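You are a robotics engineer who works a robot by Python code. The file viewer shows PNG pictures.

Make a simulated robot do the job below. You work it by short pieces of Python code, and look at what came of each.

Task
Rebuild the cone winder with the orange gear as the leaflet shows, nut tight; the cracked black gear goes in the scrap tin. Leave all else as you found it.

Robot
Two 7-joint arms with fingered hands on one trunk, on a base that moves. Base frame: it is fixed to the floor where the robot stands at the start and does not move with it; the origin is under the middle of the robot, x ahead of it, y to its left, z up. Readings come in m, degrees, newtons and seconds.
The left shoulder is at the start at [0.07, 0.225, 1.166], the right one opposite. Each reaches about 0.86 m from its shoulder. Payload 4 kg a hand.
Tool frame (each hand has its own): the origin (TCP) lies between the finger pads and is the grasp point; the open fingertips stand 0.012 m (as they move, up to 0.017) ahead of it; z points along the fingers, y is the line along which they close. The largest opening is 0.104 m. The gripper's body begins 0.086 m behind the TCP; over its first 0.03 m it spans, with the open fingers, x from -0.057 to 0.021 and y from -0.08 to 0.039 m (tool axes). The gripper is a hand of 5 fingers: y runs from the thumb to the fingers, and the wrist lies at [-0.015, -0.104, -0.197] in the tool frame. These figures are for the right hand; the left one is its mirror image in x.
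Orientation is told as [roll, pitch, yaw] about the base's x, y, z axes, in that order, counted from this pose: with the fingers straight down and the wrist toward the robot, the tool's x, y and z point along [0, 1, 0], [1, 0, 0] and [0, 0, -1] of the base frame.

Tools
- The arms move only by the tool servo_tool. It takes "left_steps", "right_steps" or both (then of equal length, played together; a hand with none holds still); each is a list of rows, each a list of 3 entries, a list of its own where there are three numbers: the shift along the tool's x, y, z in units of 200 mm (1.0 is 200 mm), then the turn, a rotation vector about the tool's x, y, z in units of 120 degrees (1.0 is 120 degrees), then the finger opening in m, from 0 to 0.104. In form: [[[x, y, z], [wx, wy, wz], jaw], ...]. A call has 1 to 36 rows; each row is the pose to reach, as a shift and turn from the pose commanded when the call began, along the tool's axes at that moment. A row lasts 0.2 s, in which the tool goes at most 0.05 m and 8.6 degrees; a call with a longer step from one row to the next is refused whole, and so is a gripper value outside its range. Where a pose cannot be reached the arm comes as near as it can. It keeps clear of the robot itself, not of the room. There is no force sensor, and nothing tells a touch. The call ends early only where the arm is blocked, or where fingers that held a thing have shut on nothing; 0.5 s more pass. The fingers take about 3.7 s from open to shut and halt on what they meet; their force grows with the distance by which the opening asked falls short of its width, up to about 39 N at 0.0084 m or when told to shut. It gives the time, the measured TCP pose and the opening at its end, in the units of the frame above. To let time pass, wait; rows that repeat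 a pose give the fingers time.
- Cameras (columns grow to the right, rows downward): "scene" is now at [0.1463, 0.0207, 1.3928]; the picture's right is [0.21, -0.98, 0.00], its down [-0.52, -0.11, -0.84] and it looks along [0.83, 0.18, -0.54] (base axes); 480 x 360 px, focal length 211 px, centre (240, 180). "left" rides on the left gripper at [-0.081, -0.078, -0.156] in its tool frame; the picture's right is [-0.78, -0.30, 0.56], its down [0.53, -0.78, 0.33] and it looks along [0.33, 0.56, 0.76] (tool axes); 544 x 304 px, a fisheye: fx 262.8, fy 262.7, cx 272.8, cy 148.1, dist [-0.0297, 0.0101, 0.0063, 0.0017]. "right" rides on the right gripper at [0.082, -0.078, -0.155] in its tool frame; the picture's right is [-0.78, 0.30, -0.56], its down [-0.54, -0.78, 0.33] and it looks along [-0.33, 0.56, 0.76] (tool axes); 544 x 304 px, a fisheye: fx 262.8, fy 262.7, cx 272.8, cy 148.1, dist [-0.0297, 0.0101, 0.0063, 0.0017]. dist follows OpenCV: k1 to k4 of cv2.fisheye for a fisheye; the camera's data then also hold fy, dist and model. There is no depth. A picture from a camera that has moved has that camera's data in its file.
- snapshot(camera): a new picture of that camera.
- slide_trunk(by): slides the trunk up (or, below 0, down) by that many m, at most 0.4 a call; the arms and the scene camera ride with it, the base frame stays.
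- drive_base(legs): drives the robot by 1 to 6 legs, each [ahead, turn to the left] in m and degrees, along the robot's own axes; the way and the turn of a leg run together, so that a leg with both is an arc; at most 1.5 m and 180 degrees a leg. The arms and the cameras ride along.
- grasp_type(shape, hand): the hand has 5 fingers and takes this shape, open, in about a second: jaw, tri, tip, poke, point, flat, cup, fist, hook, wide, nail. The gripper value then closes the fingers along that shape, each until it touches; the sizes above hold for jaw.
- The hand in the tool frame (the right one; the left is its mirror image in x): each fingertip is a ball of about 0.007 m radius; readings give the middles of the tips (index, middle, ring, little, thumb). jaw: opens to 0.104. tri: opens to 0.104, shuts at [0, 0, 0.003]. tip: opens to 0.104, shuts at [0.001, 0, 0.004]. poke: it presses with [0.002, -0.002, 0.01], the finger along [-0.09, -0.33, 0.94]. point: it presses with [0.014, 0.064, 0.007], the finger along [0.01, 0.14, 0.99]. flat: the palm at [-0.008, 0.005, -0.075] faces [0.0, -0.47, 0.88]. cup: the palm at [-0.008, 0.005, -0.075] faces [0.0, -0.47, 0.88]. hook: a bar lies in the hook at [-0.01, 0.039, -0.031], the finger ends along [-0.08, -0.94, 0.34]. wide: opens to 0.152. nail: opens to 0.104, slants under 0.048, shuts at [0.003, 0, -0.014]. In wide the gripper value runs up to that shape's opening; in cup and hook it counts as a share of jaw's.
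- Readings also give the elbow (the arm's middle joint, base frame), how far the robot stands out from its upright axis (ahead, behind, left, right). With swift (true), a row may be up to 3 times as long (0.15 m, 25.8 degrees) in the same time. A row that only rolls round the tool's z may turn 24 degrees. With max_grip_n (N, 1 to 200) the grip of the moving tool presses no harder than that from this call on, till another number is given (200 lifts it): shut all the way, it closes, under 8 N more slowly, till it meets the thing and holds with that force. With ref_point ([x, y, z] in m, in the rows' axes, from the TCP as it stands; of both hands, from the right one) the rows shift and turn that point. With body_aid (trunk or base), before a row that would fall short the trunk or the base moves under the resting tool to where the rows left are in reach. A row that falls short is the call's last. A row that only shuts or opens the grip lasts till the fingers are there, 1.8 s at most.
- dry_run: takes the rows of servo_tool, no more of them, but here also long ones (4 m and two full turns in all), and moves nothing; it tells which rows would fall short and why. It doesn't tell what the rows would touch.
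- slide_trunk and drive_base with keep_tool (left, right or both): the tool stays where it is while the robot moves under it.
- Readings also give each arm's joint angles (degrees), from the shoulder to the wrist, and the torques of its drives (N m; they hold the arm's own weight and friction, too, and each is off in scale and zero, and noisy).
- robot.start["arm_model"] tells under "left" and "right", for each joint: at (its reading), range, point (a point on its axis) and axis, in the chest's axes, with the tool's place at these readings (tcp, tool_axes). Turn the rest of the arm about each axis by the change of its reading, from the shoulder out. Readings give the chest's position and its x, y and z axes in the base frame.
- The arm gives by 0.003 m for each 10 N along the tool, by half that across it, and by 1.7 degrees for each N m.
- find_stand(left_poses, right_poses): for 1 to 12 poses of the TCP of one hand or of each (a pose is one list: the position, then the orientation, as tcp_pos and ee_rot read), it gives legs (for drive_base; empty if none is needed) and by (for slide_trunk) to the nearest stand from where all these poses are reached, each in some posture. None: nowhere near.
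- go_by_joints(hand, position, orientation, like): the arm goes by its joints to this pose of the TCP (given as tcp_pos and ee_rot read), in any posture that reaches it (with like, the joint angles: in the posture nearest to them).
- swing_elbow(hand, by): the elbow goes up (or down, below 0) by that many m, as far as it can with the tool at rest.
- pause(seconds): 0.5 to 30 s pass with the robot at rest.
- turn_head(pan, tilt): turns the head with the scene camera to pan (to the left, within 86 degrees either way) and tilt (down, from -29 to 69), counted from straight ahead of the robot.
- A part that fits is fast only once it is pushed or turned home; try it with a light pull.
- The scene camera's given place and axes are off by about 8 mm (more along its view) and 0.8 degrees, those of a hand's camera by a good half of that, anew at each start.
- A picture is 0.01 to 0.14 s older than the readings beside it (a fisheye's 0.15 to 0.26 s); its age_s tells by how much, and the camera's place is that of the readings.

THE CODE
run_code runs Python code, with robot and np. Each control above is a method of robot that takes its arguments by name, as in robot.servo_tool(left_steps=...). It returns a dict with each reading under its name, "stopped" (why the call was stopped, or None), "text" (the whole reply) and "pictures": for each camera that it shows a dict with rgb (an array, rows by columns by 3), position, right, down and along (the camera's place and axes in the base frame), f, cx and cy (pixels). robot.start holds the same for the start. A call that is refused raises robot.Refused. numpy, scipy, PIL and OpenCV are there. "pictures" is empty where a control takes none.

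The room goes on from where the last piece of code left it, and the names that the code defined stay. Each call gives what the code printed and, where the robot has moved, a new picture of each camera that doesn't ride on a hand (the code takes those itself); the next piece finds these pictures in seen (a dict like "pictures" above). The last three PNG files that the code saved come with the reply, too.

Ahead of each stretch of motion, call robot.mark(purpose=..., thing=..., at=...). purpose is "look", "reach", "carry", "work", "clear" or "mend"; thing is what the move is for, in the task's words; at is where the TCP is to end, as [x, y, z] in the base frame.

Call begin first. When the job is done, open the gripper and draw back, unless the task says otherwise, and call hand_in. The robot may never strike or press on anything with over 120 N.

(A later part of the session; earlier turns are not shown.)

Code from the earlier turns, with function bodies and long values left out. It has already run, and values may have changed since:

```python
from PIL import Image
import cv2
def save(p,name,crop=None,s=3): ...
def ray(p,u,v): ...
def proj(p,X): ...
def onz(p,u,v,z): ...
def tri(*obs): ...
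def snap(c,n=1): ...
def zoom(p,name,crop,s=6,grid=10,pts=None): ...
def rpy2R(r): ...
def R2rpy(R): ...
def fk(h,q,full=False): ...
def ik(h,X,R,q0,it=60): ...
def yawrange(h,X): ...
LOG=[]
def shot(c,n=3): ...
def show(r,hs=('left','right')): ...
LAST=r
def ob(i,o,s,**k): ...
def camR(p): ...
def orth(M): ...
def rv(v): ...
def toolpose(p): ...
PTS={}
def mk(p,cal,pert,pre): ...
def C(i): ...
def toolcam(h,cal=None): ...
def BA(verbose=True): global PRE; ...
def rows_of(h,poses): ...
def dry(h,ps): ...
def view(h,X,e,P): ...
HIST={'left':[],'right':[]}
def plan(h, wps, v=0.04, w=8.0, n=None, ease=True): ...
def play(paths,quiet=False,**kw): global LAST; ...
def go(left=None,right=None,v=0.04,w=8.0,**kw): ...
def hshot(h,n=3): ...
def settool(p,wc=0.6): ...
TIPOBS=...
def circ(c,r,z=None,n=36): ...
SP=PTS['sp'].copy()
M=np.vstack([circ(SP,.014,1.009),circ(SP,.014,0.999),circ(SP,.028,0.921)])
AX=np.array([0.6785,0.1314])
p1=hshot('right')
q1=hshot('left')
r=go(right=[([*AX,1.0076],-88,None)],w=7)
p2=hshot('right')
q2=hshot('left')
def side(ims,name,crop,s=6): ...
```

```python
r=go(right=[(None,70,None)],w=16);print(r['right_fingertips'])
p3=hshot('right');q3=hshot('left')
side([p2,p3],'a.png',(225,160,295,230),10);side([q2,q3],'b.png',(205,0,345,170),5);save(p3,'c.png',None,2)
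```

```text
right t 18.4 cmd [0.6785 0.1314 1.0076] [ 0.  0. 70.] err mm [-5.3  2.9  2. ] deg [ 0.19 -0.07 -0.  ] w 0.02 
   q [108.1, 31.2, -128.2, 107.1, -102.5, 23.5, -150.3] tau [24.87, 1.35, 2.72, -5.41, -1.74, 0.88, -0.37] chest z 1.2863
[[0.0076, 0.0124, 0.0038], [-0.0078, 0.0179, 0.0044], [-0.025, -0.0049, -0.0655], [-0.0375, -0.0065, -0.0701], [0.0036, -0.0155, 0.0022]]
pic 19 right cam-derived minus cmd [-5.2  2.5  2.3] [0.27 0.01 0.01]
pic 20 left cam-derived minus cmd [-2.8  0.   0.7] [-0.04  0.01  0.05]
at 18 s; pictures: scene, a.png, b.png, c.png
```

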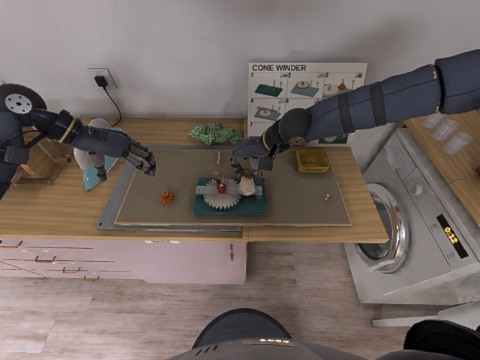

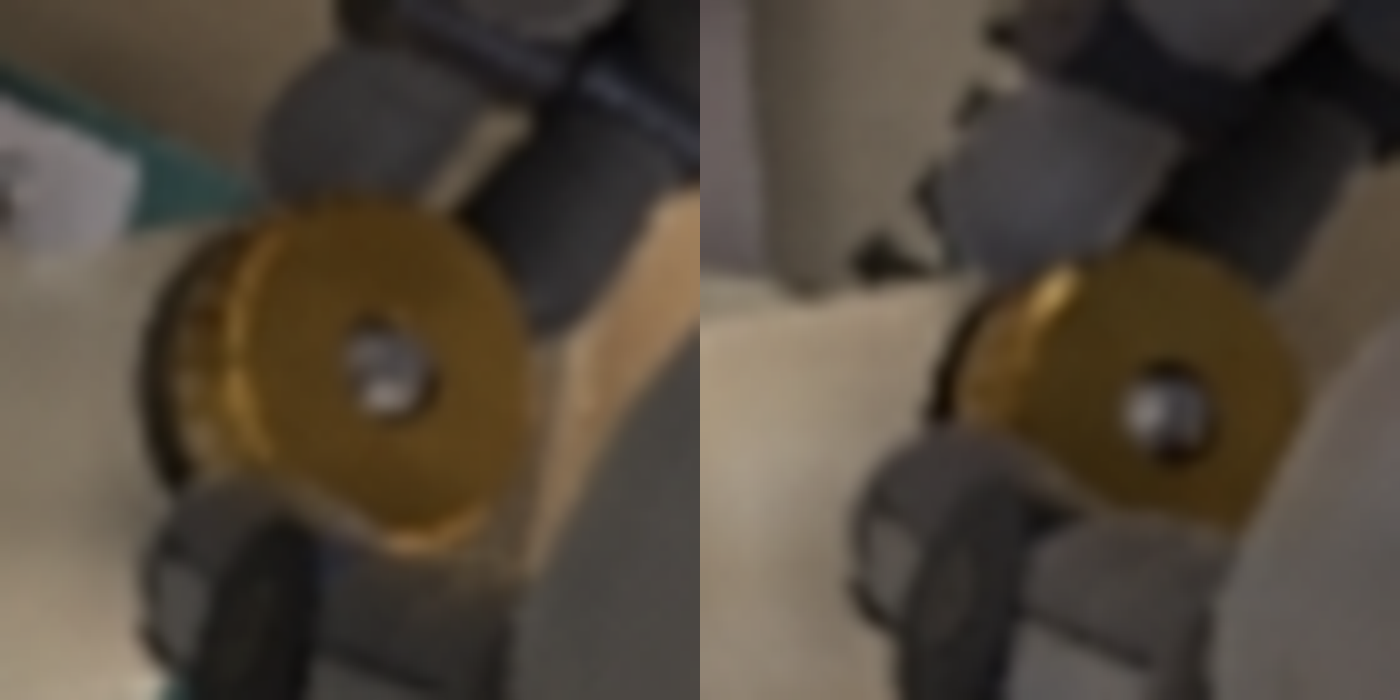

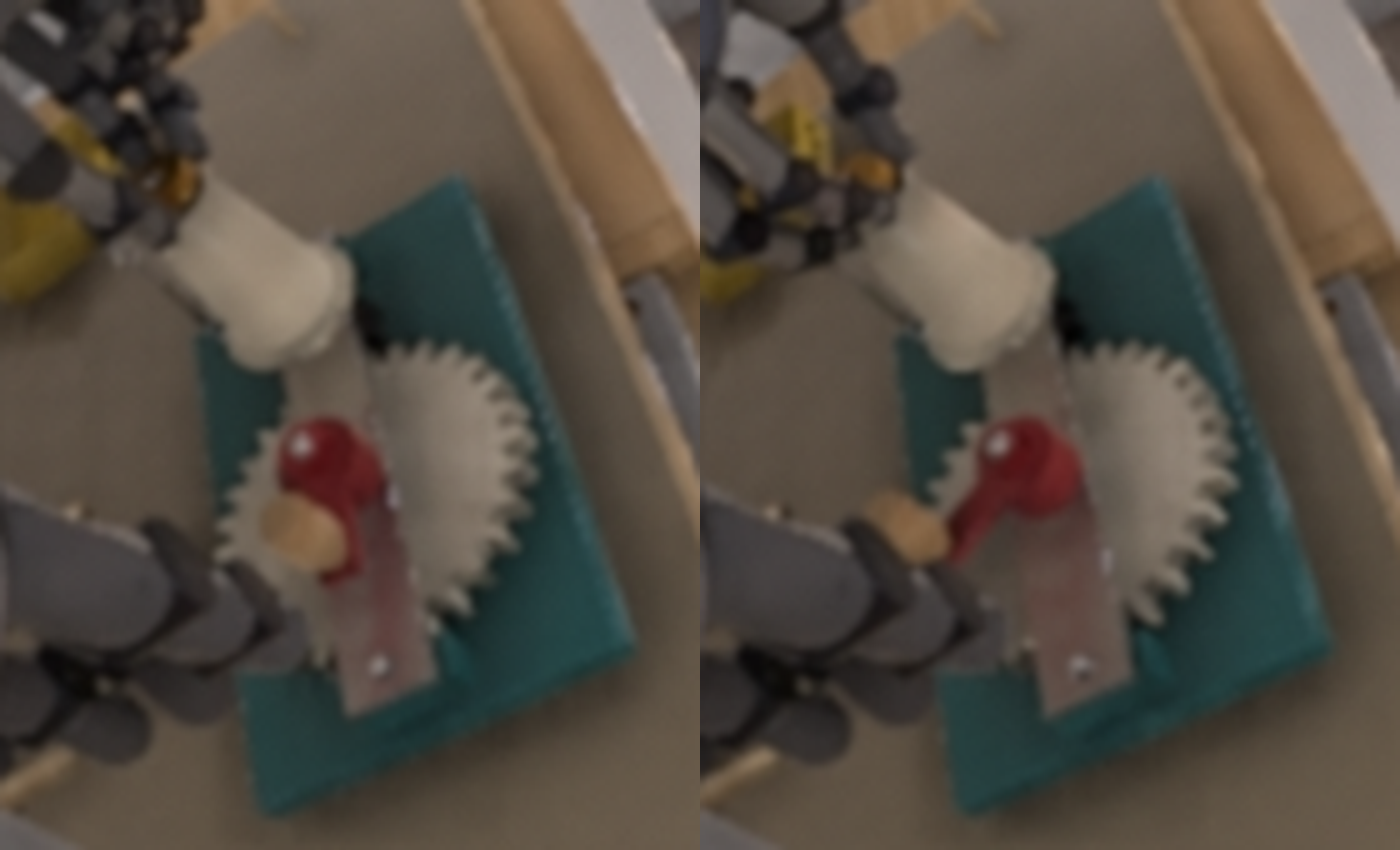

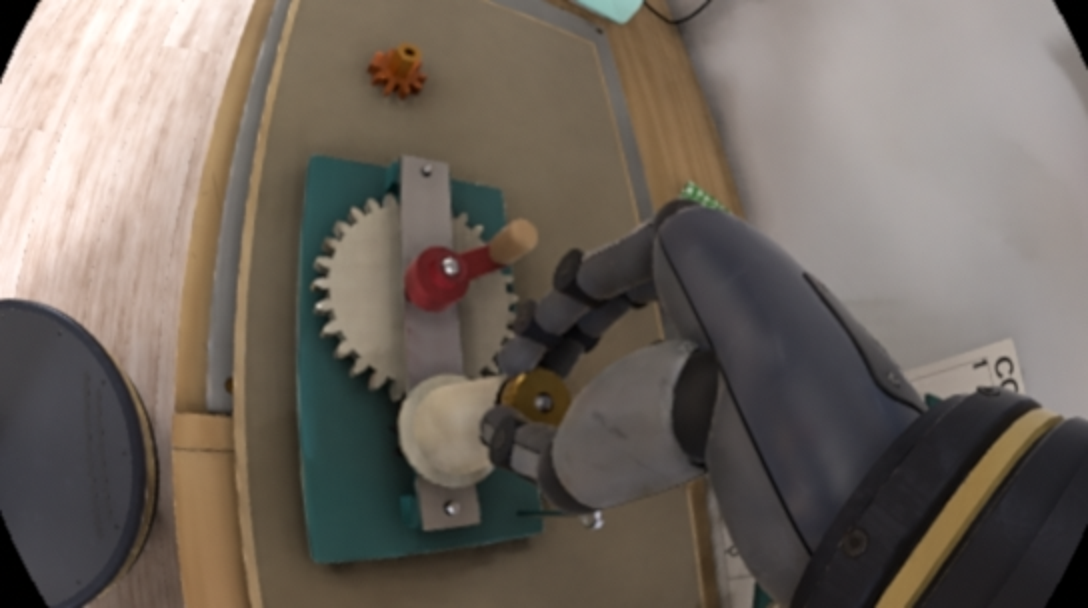

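```python
print(LAST['text'])
def wfk(h,rd):
    A=np.array(rd['chest axes']).T;c=np.array(rd['chest position']);X,R,P,Ax=fk(h,rd[h+'_joint angles'],True)
    return c+A@X,A@R,c+P@A.T,Ax@A.T
for X,R,rd in HIST['right']:
    x,r_,P,A=wfk('right',rd);print(((x-X)*1e3).round(1),((np.array(rd['right_tcp_pos'])-X)*1e3).round(1),rd['right_joint torques'])
x,r_,P,A=wfk('right',LAST);print(np.hstack([np.cross(A,x-P),A]))
zoom(C(19),'a.png',(140,15,320,290),4,10,np.array([PTS[k] for k in PTS]))
zoom(C(19),'b.png',(225,160,305,245),12,10)
```

```text
clock: 18.4
left_tcp_pos: [0.5676, 0.4183, 1.0704]
left_ee_rot: [0.0, -0.1, -69.9]
left_width: 0.1037
left_shape: jaw
left_fingertips: [[-0.0056, 0.058, 0.0032], [0.0105, 0.0589, 0.0036], [0.0279, 0.0603, -0.0002], [0.0432, 0.0562, -0.019], [-0.0004, -0.0588, 0.0023]]
left_joint angles: [43.1, 49.5, -25.6, 99.2, 94.0, -94.4, -49.9]
left_joint torques: [14.45, 6.76, 6.11, 2.9, 0.58, 0.46, 0.09]
left_elbow: [0.2675, 0.5623, 1.1357]
right_tcp_pos: [0.6732, 0.1343, 1.0096]
right_ee_rot: [0.0, -0.2, 70.0]
right_width: 0.02
right_shape: tri
right_fingertips: [[0.0076, 0.0124, 0.0038], [-0.0078, 0.0179, 0.0044], [-0.025, -0.0049, -0.0655], [-0.0375, -0.0065, -0.0701], [0.0036, -0.0155, 0.0022]]
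right_joint angles: [108.1, 31.2, -128.2, 107.1, -102.5, 23.5, -150.3]
right_joint torques: [24.87, 1.35, 2.72, -5.41, -1.74, 0.88, -0.37]
right_elbow: [0.6033, -0.2336, 1.3623]
right joints allow a turn about the tool's z of: [0.0, 0.0]
trunk travel left (down, up): [-0.781, 0.159]
robot x, y, heading: [0.1656, 0.0439, 15.0]
stands out: [0.577, 0.27, 0.551, 0.458]
chest position: [0.1626, 0.0451, 1.2863]
chest axes: [[0.9656, 0.2602, 0.0011], [-0.2602, 0.9656, -0.001], [-0.0013, 0.0007, 1.0]]
head pan, tilt: [-5.1, 52.1]
[-1.  -0.2  0.2] [-1.2  0.1  0.7] [21.55, -0.44, 4.05, -2.65, -1.23, 0.72, 0.05]
[-1.5 -0.1  0.9] [-0.9 -0.5  0.7] [23.46, 0.68, 3.34, -2.87, -0.85, 0.97, 0.02]
[ 0.4 -0.9 -0.3] [0.9 0.  0.7] [25.23, 0.42, 2.68, -2.83, -0.31, 0.98, 0.08]
[-1.  -0.1  0.8] [-0.6  0.4  2.1] [26.39, 0.3, 2.72, -2.28, -0.39, 0.99, 0.09]
[-0.9  0.6  0.3] [-1.6  1.3 -0.4] [25.3, -0.27, 2.35, -2.8, -0.48, 1.3, 0.07]
[-1.3  0.7  1.1] [-2.1  0.7  1.2] [24.4, -0.35, 2.29, -2.54, -0.83, 0.58, 0.02]
[-6.8  1.9  2.7] [-5.3  2.9  2. ] [24.87, 1.35, 2.72, -5.41, -1.74, 0.88, -0.37]
[[ 0.2666  0.0723  0.4447  0.2602 -0.9656  0.0009]
 [ 0.251  -0.2807  0.0559  0.3014  0.0803 -0.9501]
 [ 0.0029  0.3564  0.3749  0.9195 -0.2885  0.2672]
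 [-0.4974  0.0322 -0.0674 -0.0806  0.5269  0.8461]
 [-0.1128  0.0079 -0.0083  0.0976  0.849  -0.5193]
 [ 0.0459 -0.1935 -0.0976 -0.9511 -0.0743 -0.3001]
 [-0.0291  0.0233  0.0091  0.2064  0.57   -0.7953]]
at 18 s; pictures: a.png, b.png
```

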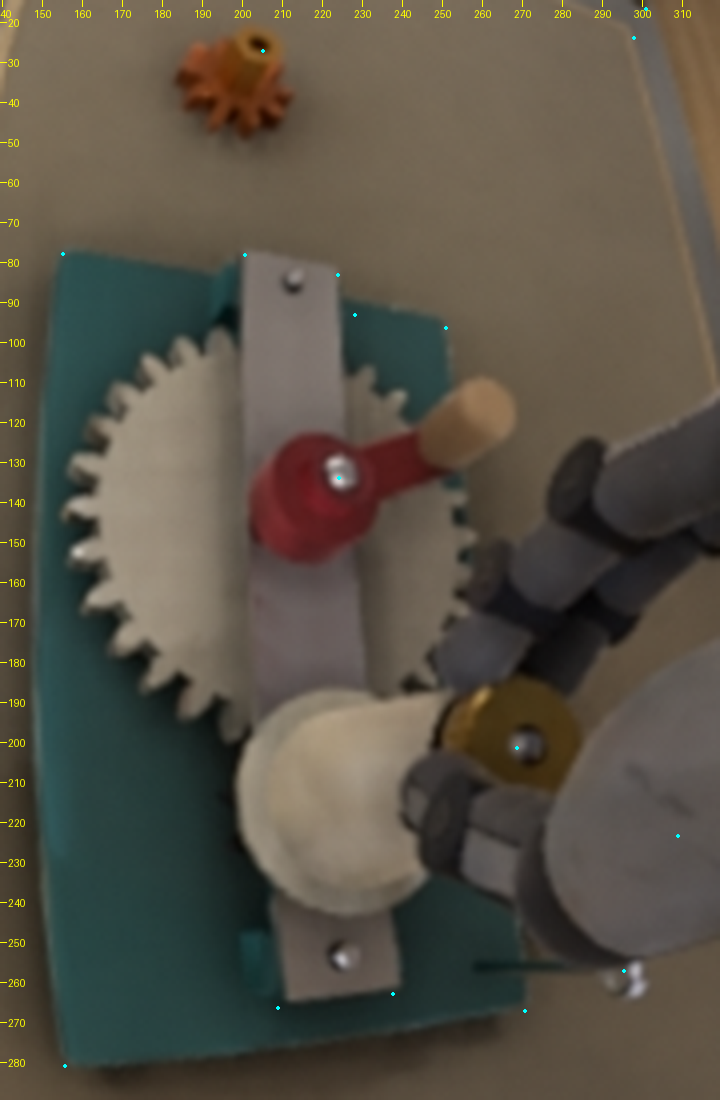

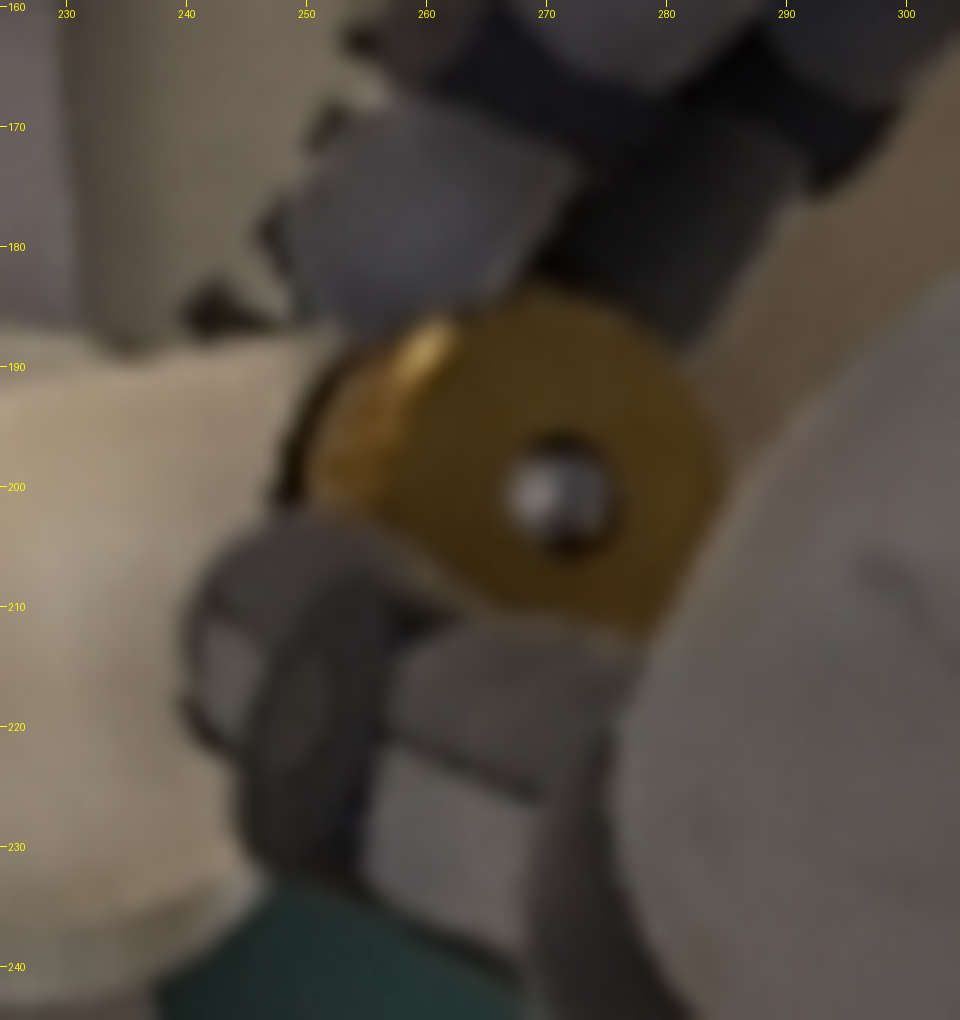

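```python
robot.mark(purpose='work',thing='nut',at=[*AX,1.0105])
r=go(right=[(None,None,0.046)]);print(r['chest position'])
p4=hshot('right')
r=go(right=[([*AX,1.0105],63,None)],quiet=True)
r=go(right=[(None,-108,None)],w=20);print(r['right_fingertips'])
p5=hshot('right');q5=hshot('left')
side([p1,p4,p5],'a.png',(235,170,290,225),9);side([LOG[13],q1,q5],'b.png',(215,15,265,65),10)
```

```text
right t 20.1 cmd [0.6785 0.1314 1.0076] [ 0.  0. 70.] err mm [-0.2  0.8  1.1] deg [ 0.06 -0.13 -0.1 ] w 0.0459 
   q [108.1, 31.3, -128.3, 106.6, -101.8, 23.5, -151.2] tau [22.41, -1.86, 3.95, -2.2, -0.58, -0.57, 0.06] chest z 1.2856
[0.1654, 0.045, 1.2856]
pic 21 right cam-derived minus cmd [ 0.1 -0.8  0.5] [ 0.09 -0.07 -0.13]
right t 23.2 cmd [0.6785 0.1314 1.0105] [   0.    0. -108.] err mm [-2.   0.1  0.4] deg [-0.25 -0.13 -0.2 ] w 0.0459 
   q [94.1, -1.1, -113.4, 62.7, -72.7, 108.5, 3.8] tau [25.79, 0.32, 2.96, -2.28, -0.46, 1.05, 0.02] chest z 1.2865
[[0.0097, 0.0301, 0.0031], [-0.0089, 0.0303, 0.0038], [-0.0253, -0.0065, -0.055], [-0.0357, -0.0071, -0.0613], [0.001, -0.0312, 0.0036]]
pic 22 right cam-derived minus cmd [-0.7  0.1 -0. ] [-0.22 -0.13 -0.28]
pic 23 left cam-derived minus cmd [-1.3 -1.1  0.7] [-0.05  0.02  0.05]
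at 23 s; pictures: scene, a.png, b.png
```

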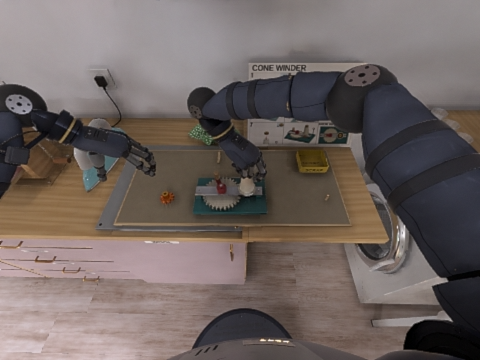

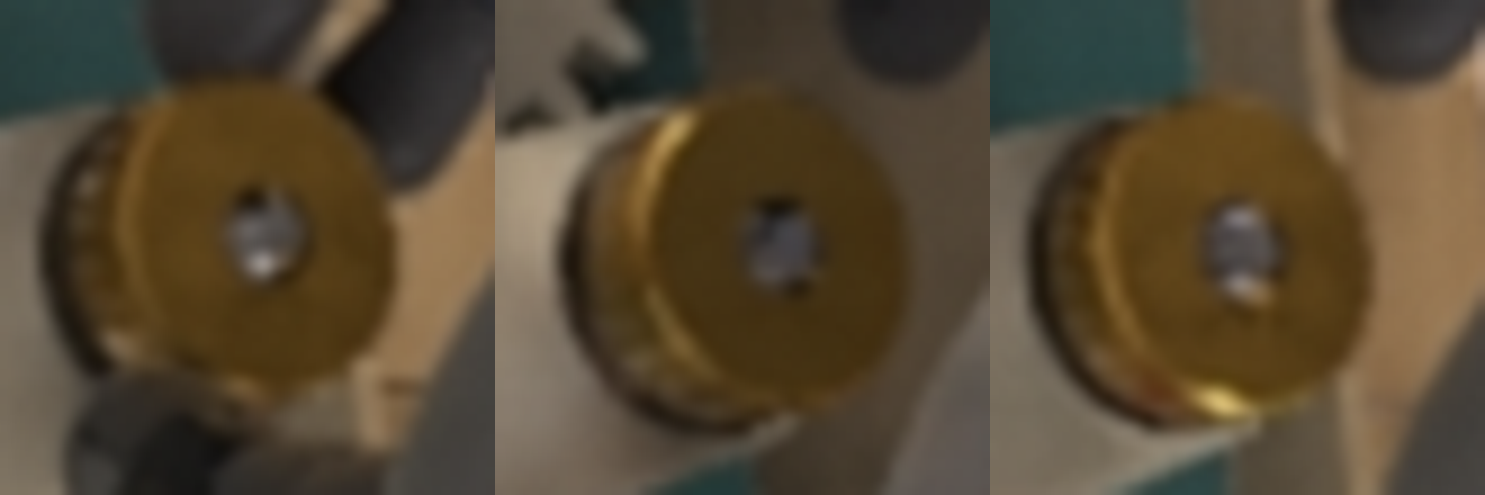

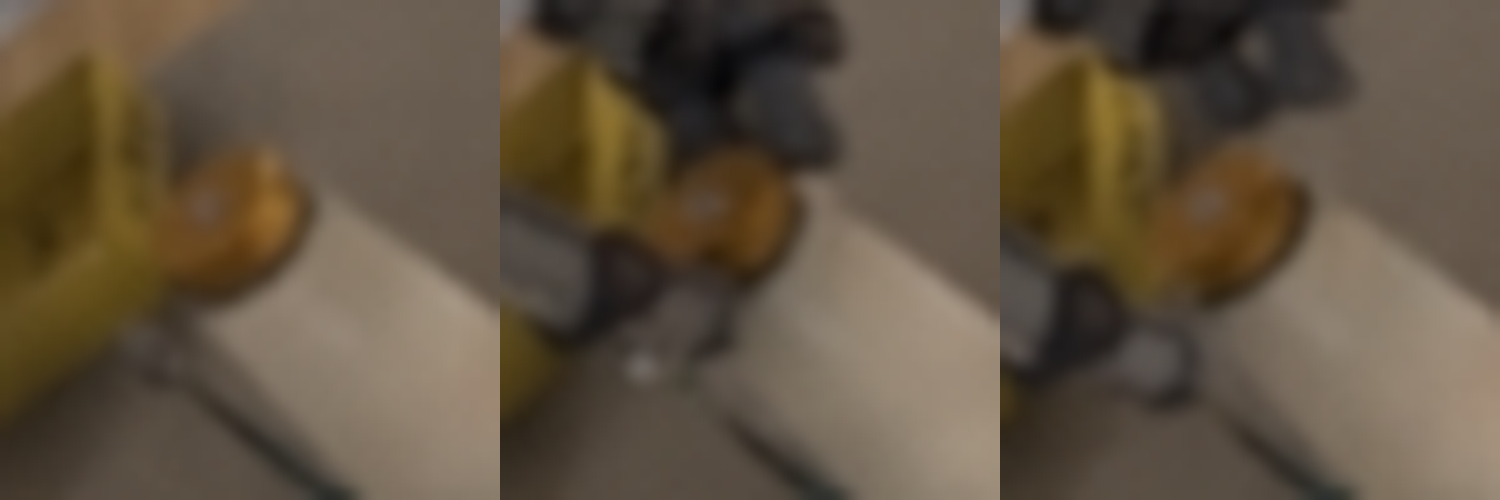

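```python
a=robot.snapshot(camera='right')['pictures']['right']['rgb'].astype(float);b=robot.snapshot(camera='right')['pictures']['right']['rgb'].astype(float);print(np.abs(a-b).mean())
def rect(p,c,z,half,res=0.0001):
    # top view: up = +x, left = +y
    n=int(round(2*half/res));g=(np.arange(n)+.5)*res-half
    xx,yy=np.meshgrid(c[0]-g,c[1]-g,indexing='ij')
    uv=proj(p,np.stack([xx.ravel(),yy.ravel(),np.full(n*n,z)],1)).reshape(n,n,2).astype(np.float32)
    return cv2.remap(p['rgb'],uv[...,0],uv[...,1],cv2.INTER_CUBIC)
ims=[]
for i in (12,14,15,17,19,21,22,10):
    im=rect(C(i),AX,1.009,0.018).astype(float)
    g=im[...,0];m=cv2.GaussianBlur(g,(0,0),25);d=np.clip(128+(cv2.GaussianBlur(g,(0,0),4)-m)*14,0,255)
    ims.append((im.astype(np.uint8),np.dstack([d]*3).astype(np.uint8)))
Image.fromarray(np.vstack([np.hstack([x[0] for x in ims[:4]]),np.hstack([x[0] for x in ims[4:]])])).save('a.png')
Image.fromarray(np.vstack([np.hstack([x[1] for x in ims[:4]]),np.hstack([x[1] for x in ims[4:]])])).save('b.png')
```

```text
8.244154734262127
at 23 s; pictures: a.png, b.png
```

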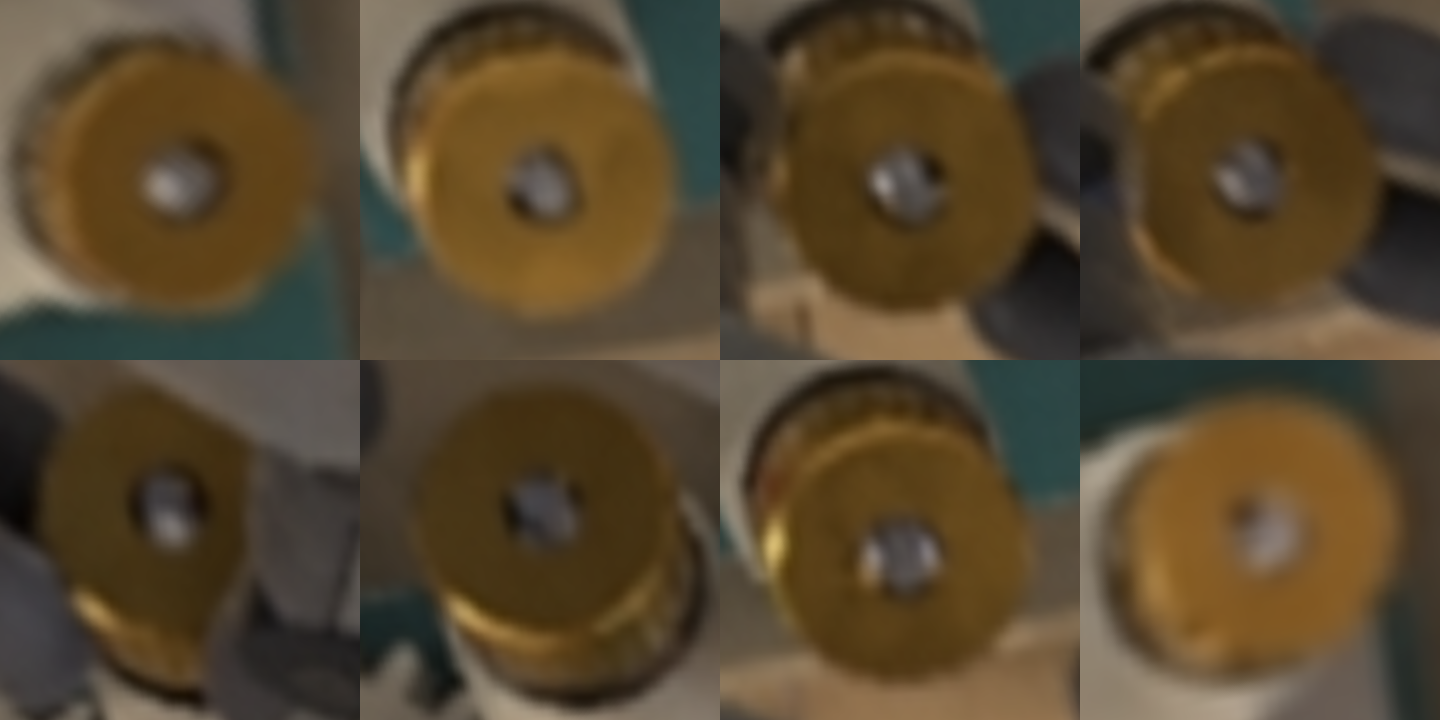

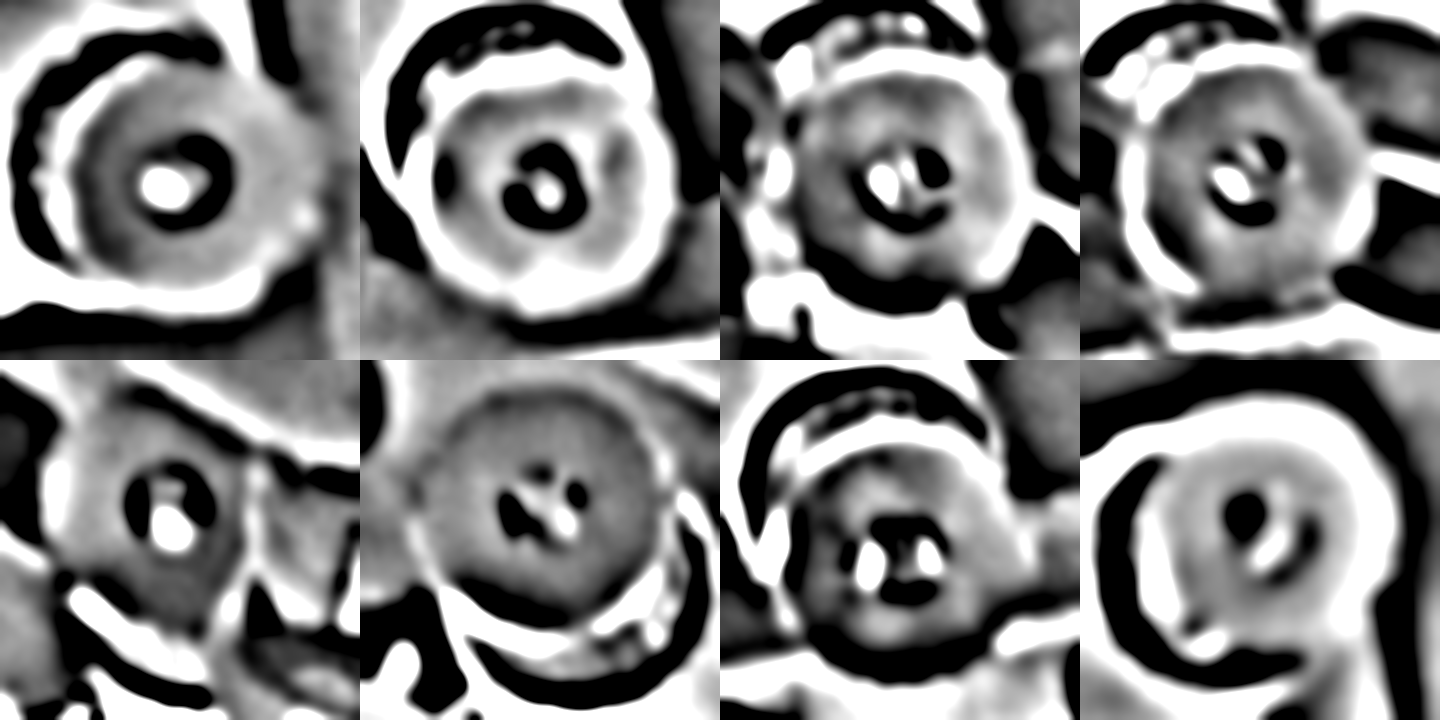

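```python
def shift(p,q,box):
    x0,y0,x1,y1=box
    a=cv2.cvtColor(p['rgb'],cv2.COLOR_RGB2GRAY).astype(np.float32);b=cv2.cvtColor(q['rgb'],cv2.COLOR_RGB2GRAY).astype(np.float32)
    a=p['rgb'][...,0].astype(np.float32);b=q['rgb'][...,0].astype(np.float32)
    W=np.array([[1,0,x0],[0,1,y0]],np.float32)
    try:
        cc,W=cv2.findTransformECC(a[y0:y1,x0:x1],b,W,cv2.MOTION_TRANSLATION,(3,100,1e-6),None,1)
    except cv2.error: return None
    return np.array([W[0,2]-x0,W[1,2]-y0,cc]).round(2)
B=dict(org=(292,180,335,225),FL=(315,115,342,145),BL=(248,145,275,170),FR=(282,26,308,50),nut=(229,27,250,48),cone=(245,35,280,76),leaf=(100,30,190,90))
for j in (16,18,20,23): print(j,{k:shift(LOG[13],LOG[j],b) for k,b in B.items()})
P=np.array([PTS[k] for k in PTS])
zoom(C(21),'a.png',(135,5,315,160),7,10)
zoom(C(21),'b.png',(135,150,315,295),7,10)
zoom(C(22),'c.png',(145,125,325,304),7,10)
```

```text
16 {'org': array([-1.12, -0.24,  0.93]), 'FL': array([ 1.12, -1.85,  0.89]), 'BL': array([-0.84, -0.11,  1.  ]), 'FR': array([-1.03,  0.3 ,  1.  ]), 'nut': array([ 0.24, -0.48,  0.74]), 'cone': array([-0.45, -0.04,  0.98]), 'leaf': array([-0.4 ,  0.22,  0.69])}
18 {'org': array([-1.11,  0.19,  0.93]), 'FL': array([-0.44, -0.61,  0.91]), 'BL': array([-0.93,  0.07,  1.  ]), 'FR': array([-0.66,  0.21,  1.  ]), 'nut': array([ 0.45, -0.51,  0.72]), 'cone': array([-0.59,  0.45,  0.98]), 'leaf': array([-0.47,  0.25,  0.66])}
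20 {'org': array([-1.8 ,  0.  ,  0.86]), 'FL': array([-1.07, -0.83,  0.89]), 'BL': array([-1.08,  0.11,  1.  ]), 'FR': array([-1.16,  0.44,  0.99]), 'nut': array([ 0.66, -0.28,  0.7 ]), 'cone': array([-0.52,  0.31,  0.98]), 'leaf': array([-0.45,  0.19,  0.99])}
23 {'org': array([-0.64,  0.09,  0.95]), 'FL': array([ 0.69, -1.52,  0.9 ]), 'BL': array([-0.71, -0.03,  1.  ]), 'FR': array([-0.43, -0.04,  1.  ]), 'nut': array([-0.61,  0.61,  0.86]), 'cone': array([-0.2 ,  0.03,  0.99]), 'leaf': array([-0.46,  0.22,  0.73])}
at 23 s; pictures: a.png, b.png, c.png
```

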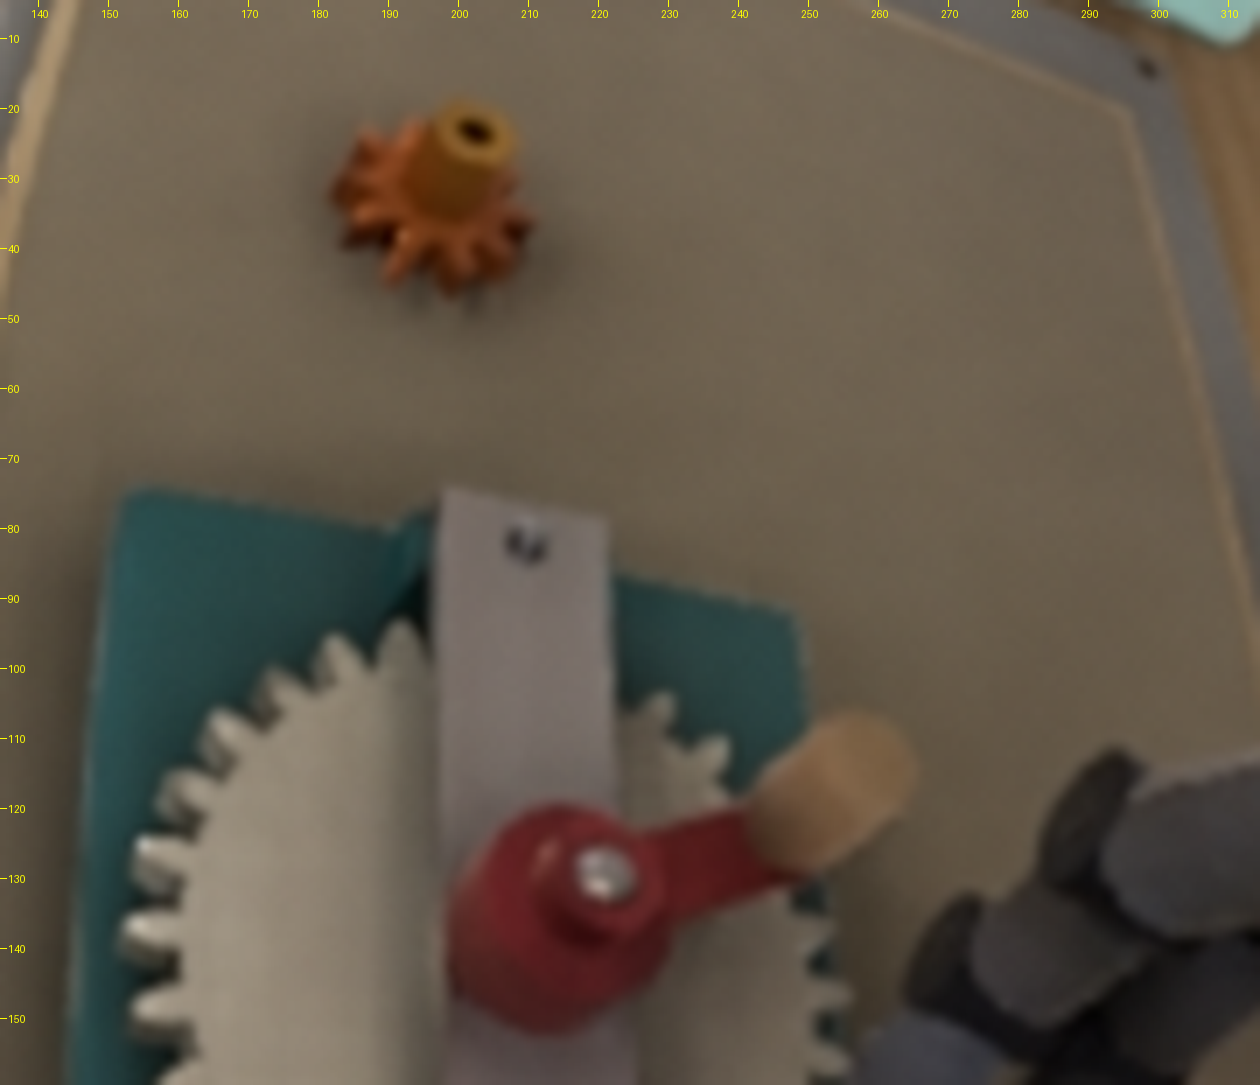

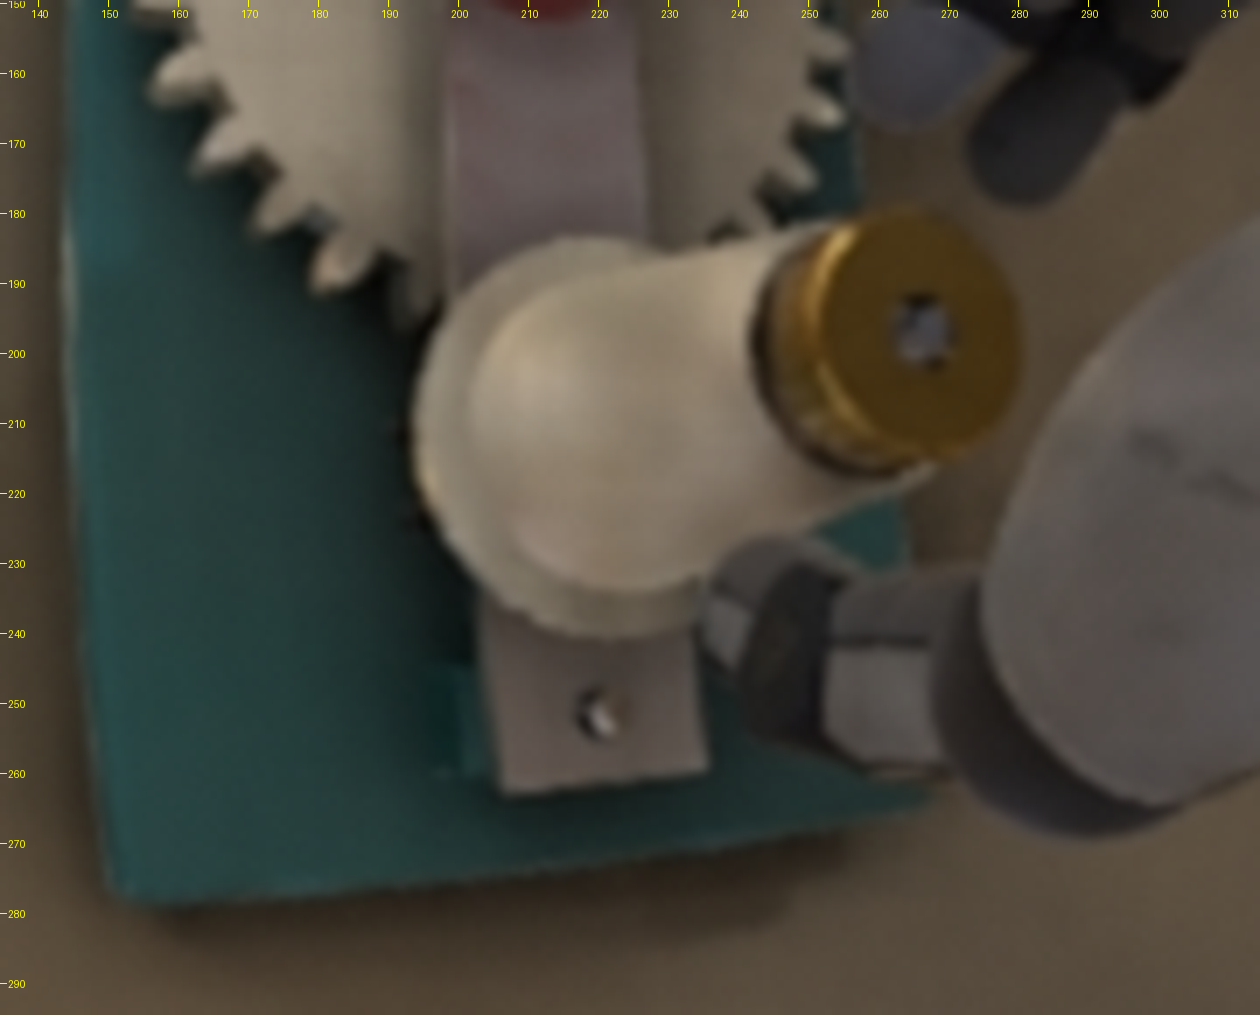

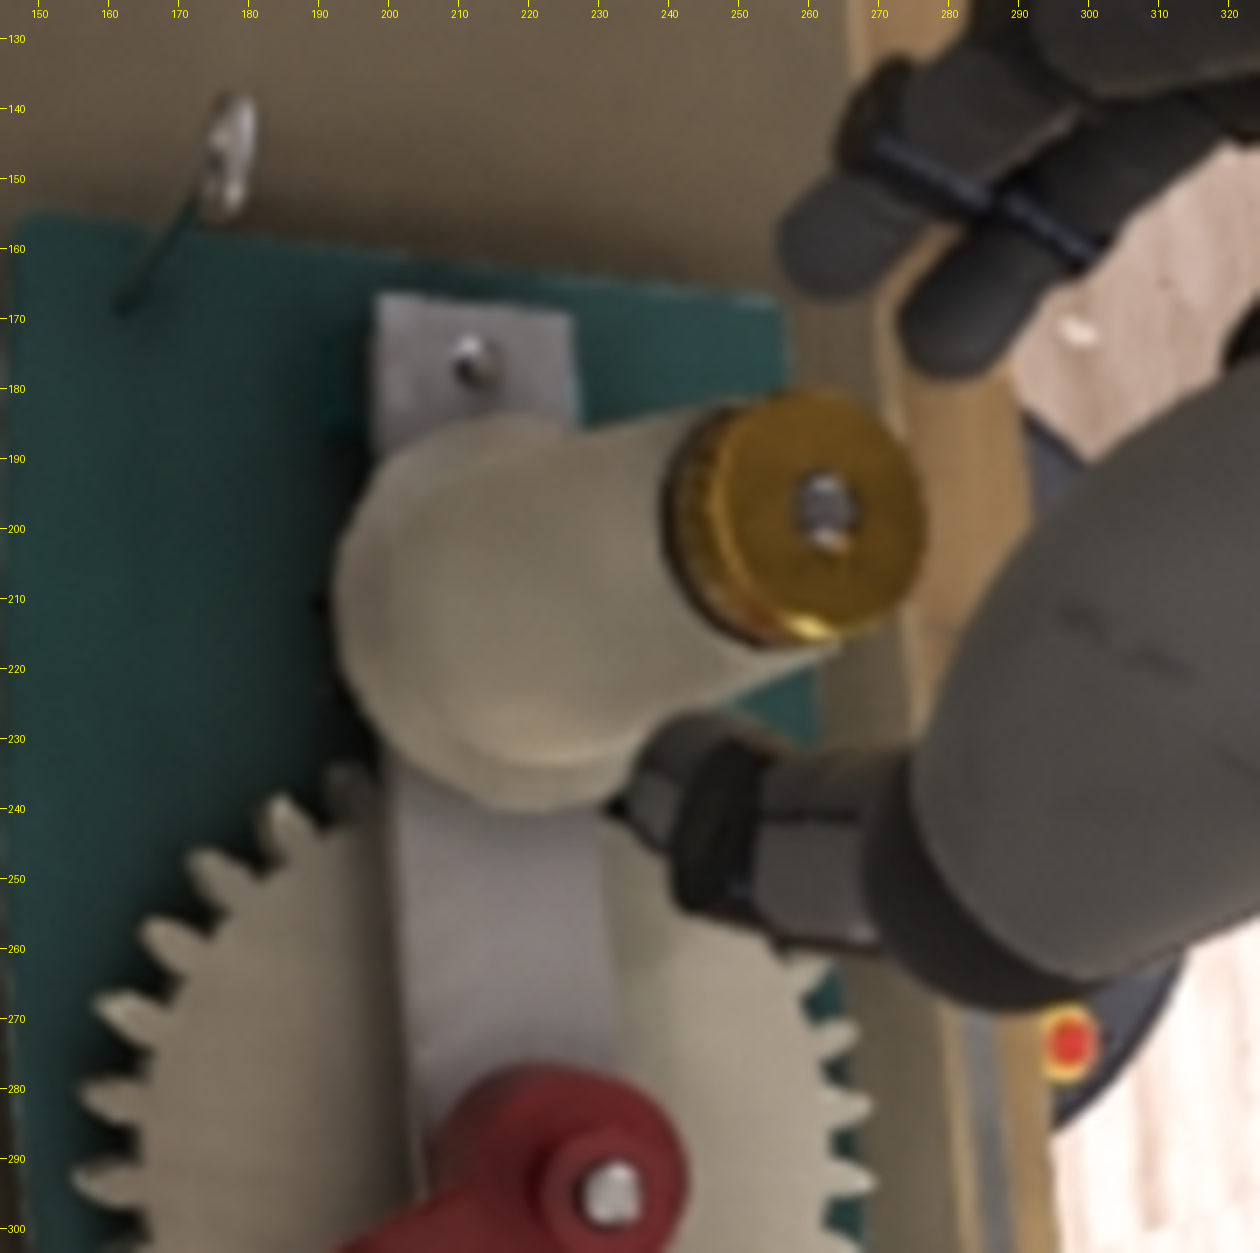

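```python
for i in (21,22): settool(LOG[i],.3)
ob(21,(135,5),7,org=(475,131),scr1=(1148,67),matBL=(1128,112),FL=(122,485),BL=(798,612),brLF=(444,484),brLB=(607,518),shaft=(604,873),pinL=(527,543))
ob(21,(135,150),7,FR=(108,895),brRF=(502,792),brRB=(708,766),nut1=(921,330),pinR=(603,714))
ob(22,(145,125),7,BR=(14,212),FR=(785,299),brRB=(376,292),brRF=(571,314),nut1=(826,510),shaft=(610,1193),eye=(229,158),pinR=(474,362))
ob(14,(130,130),7,pinR=(511,378));ob(12,(55,100),6,pinL=(351,1208));ob(10,(5,80),6,pinL=(514,758));ob(5,(90,118),7,pinL=(277,258),pinR=(954,765))
BA()
```

```text
scene [-6.4  5.9  0.6] [-0.18 -0.51  0.02] +- [3.3 3.6 2.3] [0.31 0.28 0.19]
left [ 1.6 -2.3  3.9] [-0.42 -0.04  0.32] +- [1.  0.7 1. ] [0.17 0.14 0.13]
right [-6.5  2.1 -2.6] [ 0.41  0.06 -0.34] +- [0.6 0.6 0.5] [0.12 0.12 0.12]
pre [-0.0026  0.0004 -0.0034] cost 93.00152130816207 270
BL [0.7185 0.3105 0.8951] [0.6 0.5 0.9]
FL [0.582  0.2871 0.8949] [0.5 0.5 0.8]
FR [0.6214 0.058  0.8956] [0.5 0.5 0.9]
BR [0.7578 0.0808 0.895 ] [0.5 0.5 0.9]
brLB [0.6673 0.2982 0.9164] [0.5 0.5 0.8]
brLF [0.6357 0.2928 0.9165] [0.5 0.5 0.8]
brRF [0.6711 0.0799 0.9165] [0.4 0.4 0.8]
brRB [0.703  0.0853 0.9165] [0.4 0.4 0.8]
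shaft [0.6654 0.2114 0.9444] [0.4 0.4 0.7]
sp [0.6785 0.1318 1.0109] [0.4 0.4 0.8]
knob [0.6584 0.2513 0.9591] [0.5 0.5 1. ]
org [0.6246 0.3924 0.9109] [0.7 0.6 1. ]
matBL [0.8315 0.5811 0.8785] [2.1 2.  2.1]
scr1 [0.8464 0.6252 0.8748] [2.2 2.3 2.2]
scr2 [0.9147 0.1993 0.875 ] [1.6 0.9 2.2]
matFL [0.5077 0.5236 0.8785] [1.3 1.4 2.2]
r2a [0.8797 0.153  0.8974] [4.2 1.9 7.6]
r2b [0.8218 0.142  0.8932] [2.5 1.7 6.2]
eye [0.7382 0.0925 0.9672] [0.4 0.8 1.6]
pinL [0.653  0.2854 0.9174] [0.5 0.6 1.3]
nut1 [0.679  0.1313 1.0113] [0.4 0.4 0.7]
pinR [0.6856 0.0922 0.9182] [0.5 0.5 1.1]
res 2 knob [-0.4  1.4]
res 21 FR [1.4 0. ]
at 23 s; pictures: none, as the robot has not moved
```

```python
SIG=np.array([.5,.4,.25,.25,.08,.1,.03])
def wrench(h,rd,rd0,ref=None,force_only=False):
    x,r_,P,A=wfk(h,rd);x=x if ref is None else ref
    J=np.hstack([np.cross(A,x-P),A])/SIG[:,None]
    if force_only: J=J[:,:3]
    d=(np.array(rd[h+'_joint torques'])-np.array(rd0[h+'_joint torques']))/SIG
    w=np.linalg.lstsq(J,d,rcond=None)[0];return w.round(2),np.sqrt(np.diag(np.linalg.inv(J.T@J))).round(2)
H=HIST['right']
print(wrench('right',H[6][2],H[7][2]));print(wrench('right',H[4][2],H[3][2]))
```

```text
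(array([ 3.5 , -6.12,  2.03, -0.03, -1.19, -0.6 ]), array([1.09, 1.29, 1.  , 0.26, 0.34, 0.21]))
(array([ 4.22,  5.38, -2.33, -1.6 ,  0.9 , -0.27]), array([1.3 , 1.79, 0.87, 0.42, 0.27, 0.12]))
at 23 s; pictures: none, as the robot has not moved
```

```python
AX=np.array([0.6792,0.1314])
robot.mark(purpose='work',thing='nut',at=[*AX,1.0105])
r=go(right=[([*AX,1.0105],None,0.034)],quiet=True)
r=go(right=[(None,None,0.017)],max_grip_n=16);print(r['right_fingertips'],r['chest position'])
p1=hshot('right')
r=go(right=[(None,70,None)],w=14);print(r['right_fingertips'],r['chest position'])
p2=hshot('right');q2=hshot('left')
side([p1,p2],'a.png',(225,160,295,230),10);side([LOG[13],q2],'b.png',(205,0,345,170),5)
```

```text
right t 25.8 cmd [0.6792 0.1314 1.0105] [   0.    0. -108.] err mm [ 0.5  0.5 -0.2] deg [-0.32 -0.    0.2 ] w 0.0206 
   q [94.1, -1.1, -113.4, 62.5, -72.9, 108.4, 3.3] tau [25.65, 0.36, 2.38, -2.24, -0.35, 1.59, 0.11] chest z 1.287
[[0.0083, 0.016, 0.0033], [-0.0088, 0.0149, 0.0029], [-0.0252, -0.0075, -0.0616], [-0.0367, -0.0076, -0.0677], [-0.0013, -0.0187, 0.0025]] [0.1661, 0.0457, 1.287]
pic 24 right cam-derived minus cmd [-0.4 -0.4  1. ] [-0.13 -0.07  0.01]
right t 29.3 cmd [0.6792 0.1314 1.0105] [ 0.  0. 70.] err mm [ 0.4 -0.8  0.4] deg [-0.09  0.03  0.2 ] w 0.0195 
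   q [109.1, 30.8, -129.2, 106.3, -99.1, 23.0, -153.3] tau [22.58, -0.86, 3.94, -3.26, -0.83, -0.6, 0.0] chest z 1.2862
[[0.0076, 0.0156, 0.0032], [-0.0088, 0.0149, 0.0029], [-0.0263, -0.0042, -0.0656], [-0.0363, -0.0052, -0.0697], [0.0001, -0.0169, 0.0028]] [0.1651, 0.0443, 1.2862]
pic 25 right cam-derived minus cmd [-0.9 -1.4  0.8] [-0.12  0.14  0.18]
pic 26 left cam-derived minus cmd [-2.1 -0.9  2.3] [ 0.08 -0.02  0.11]
at 29 s; pictures: scene, a.png, b.png
```

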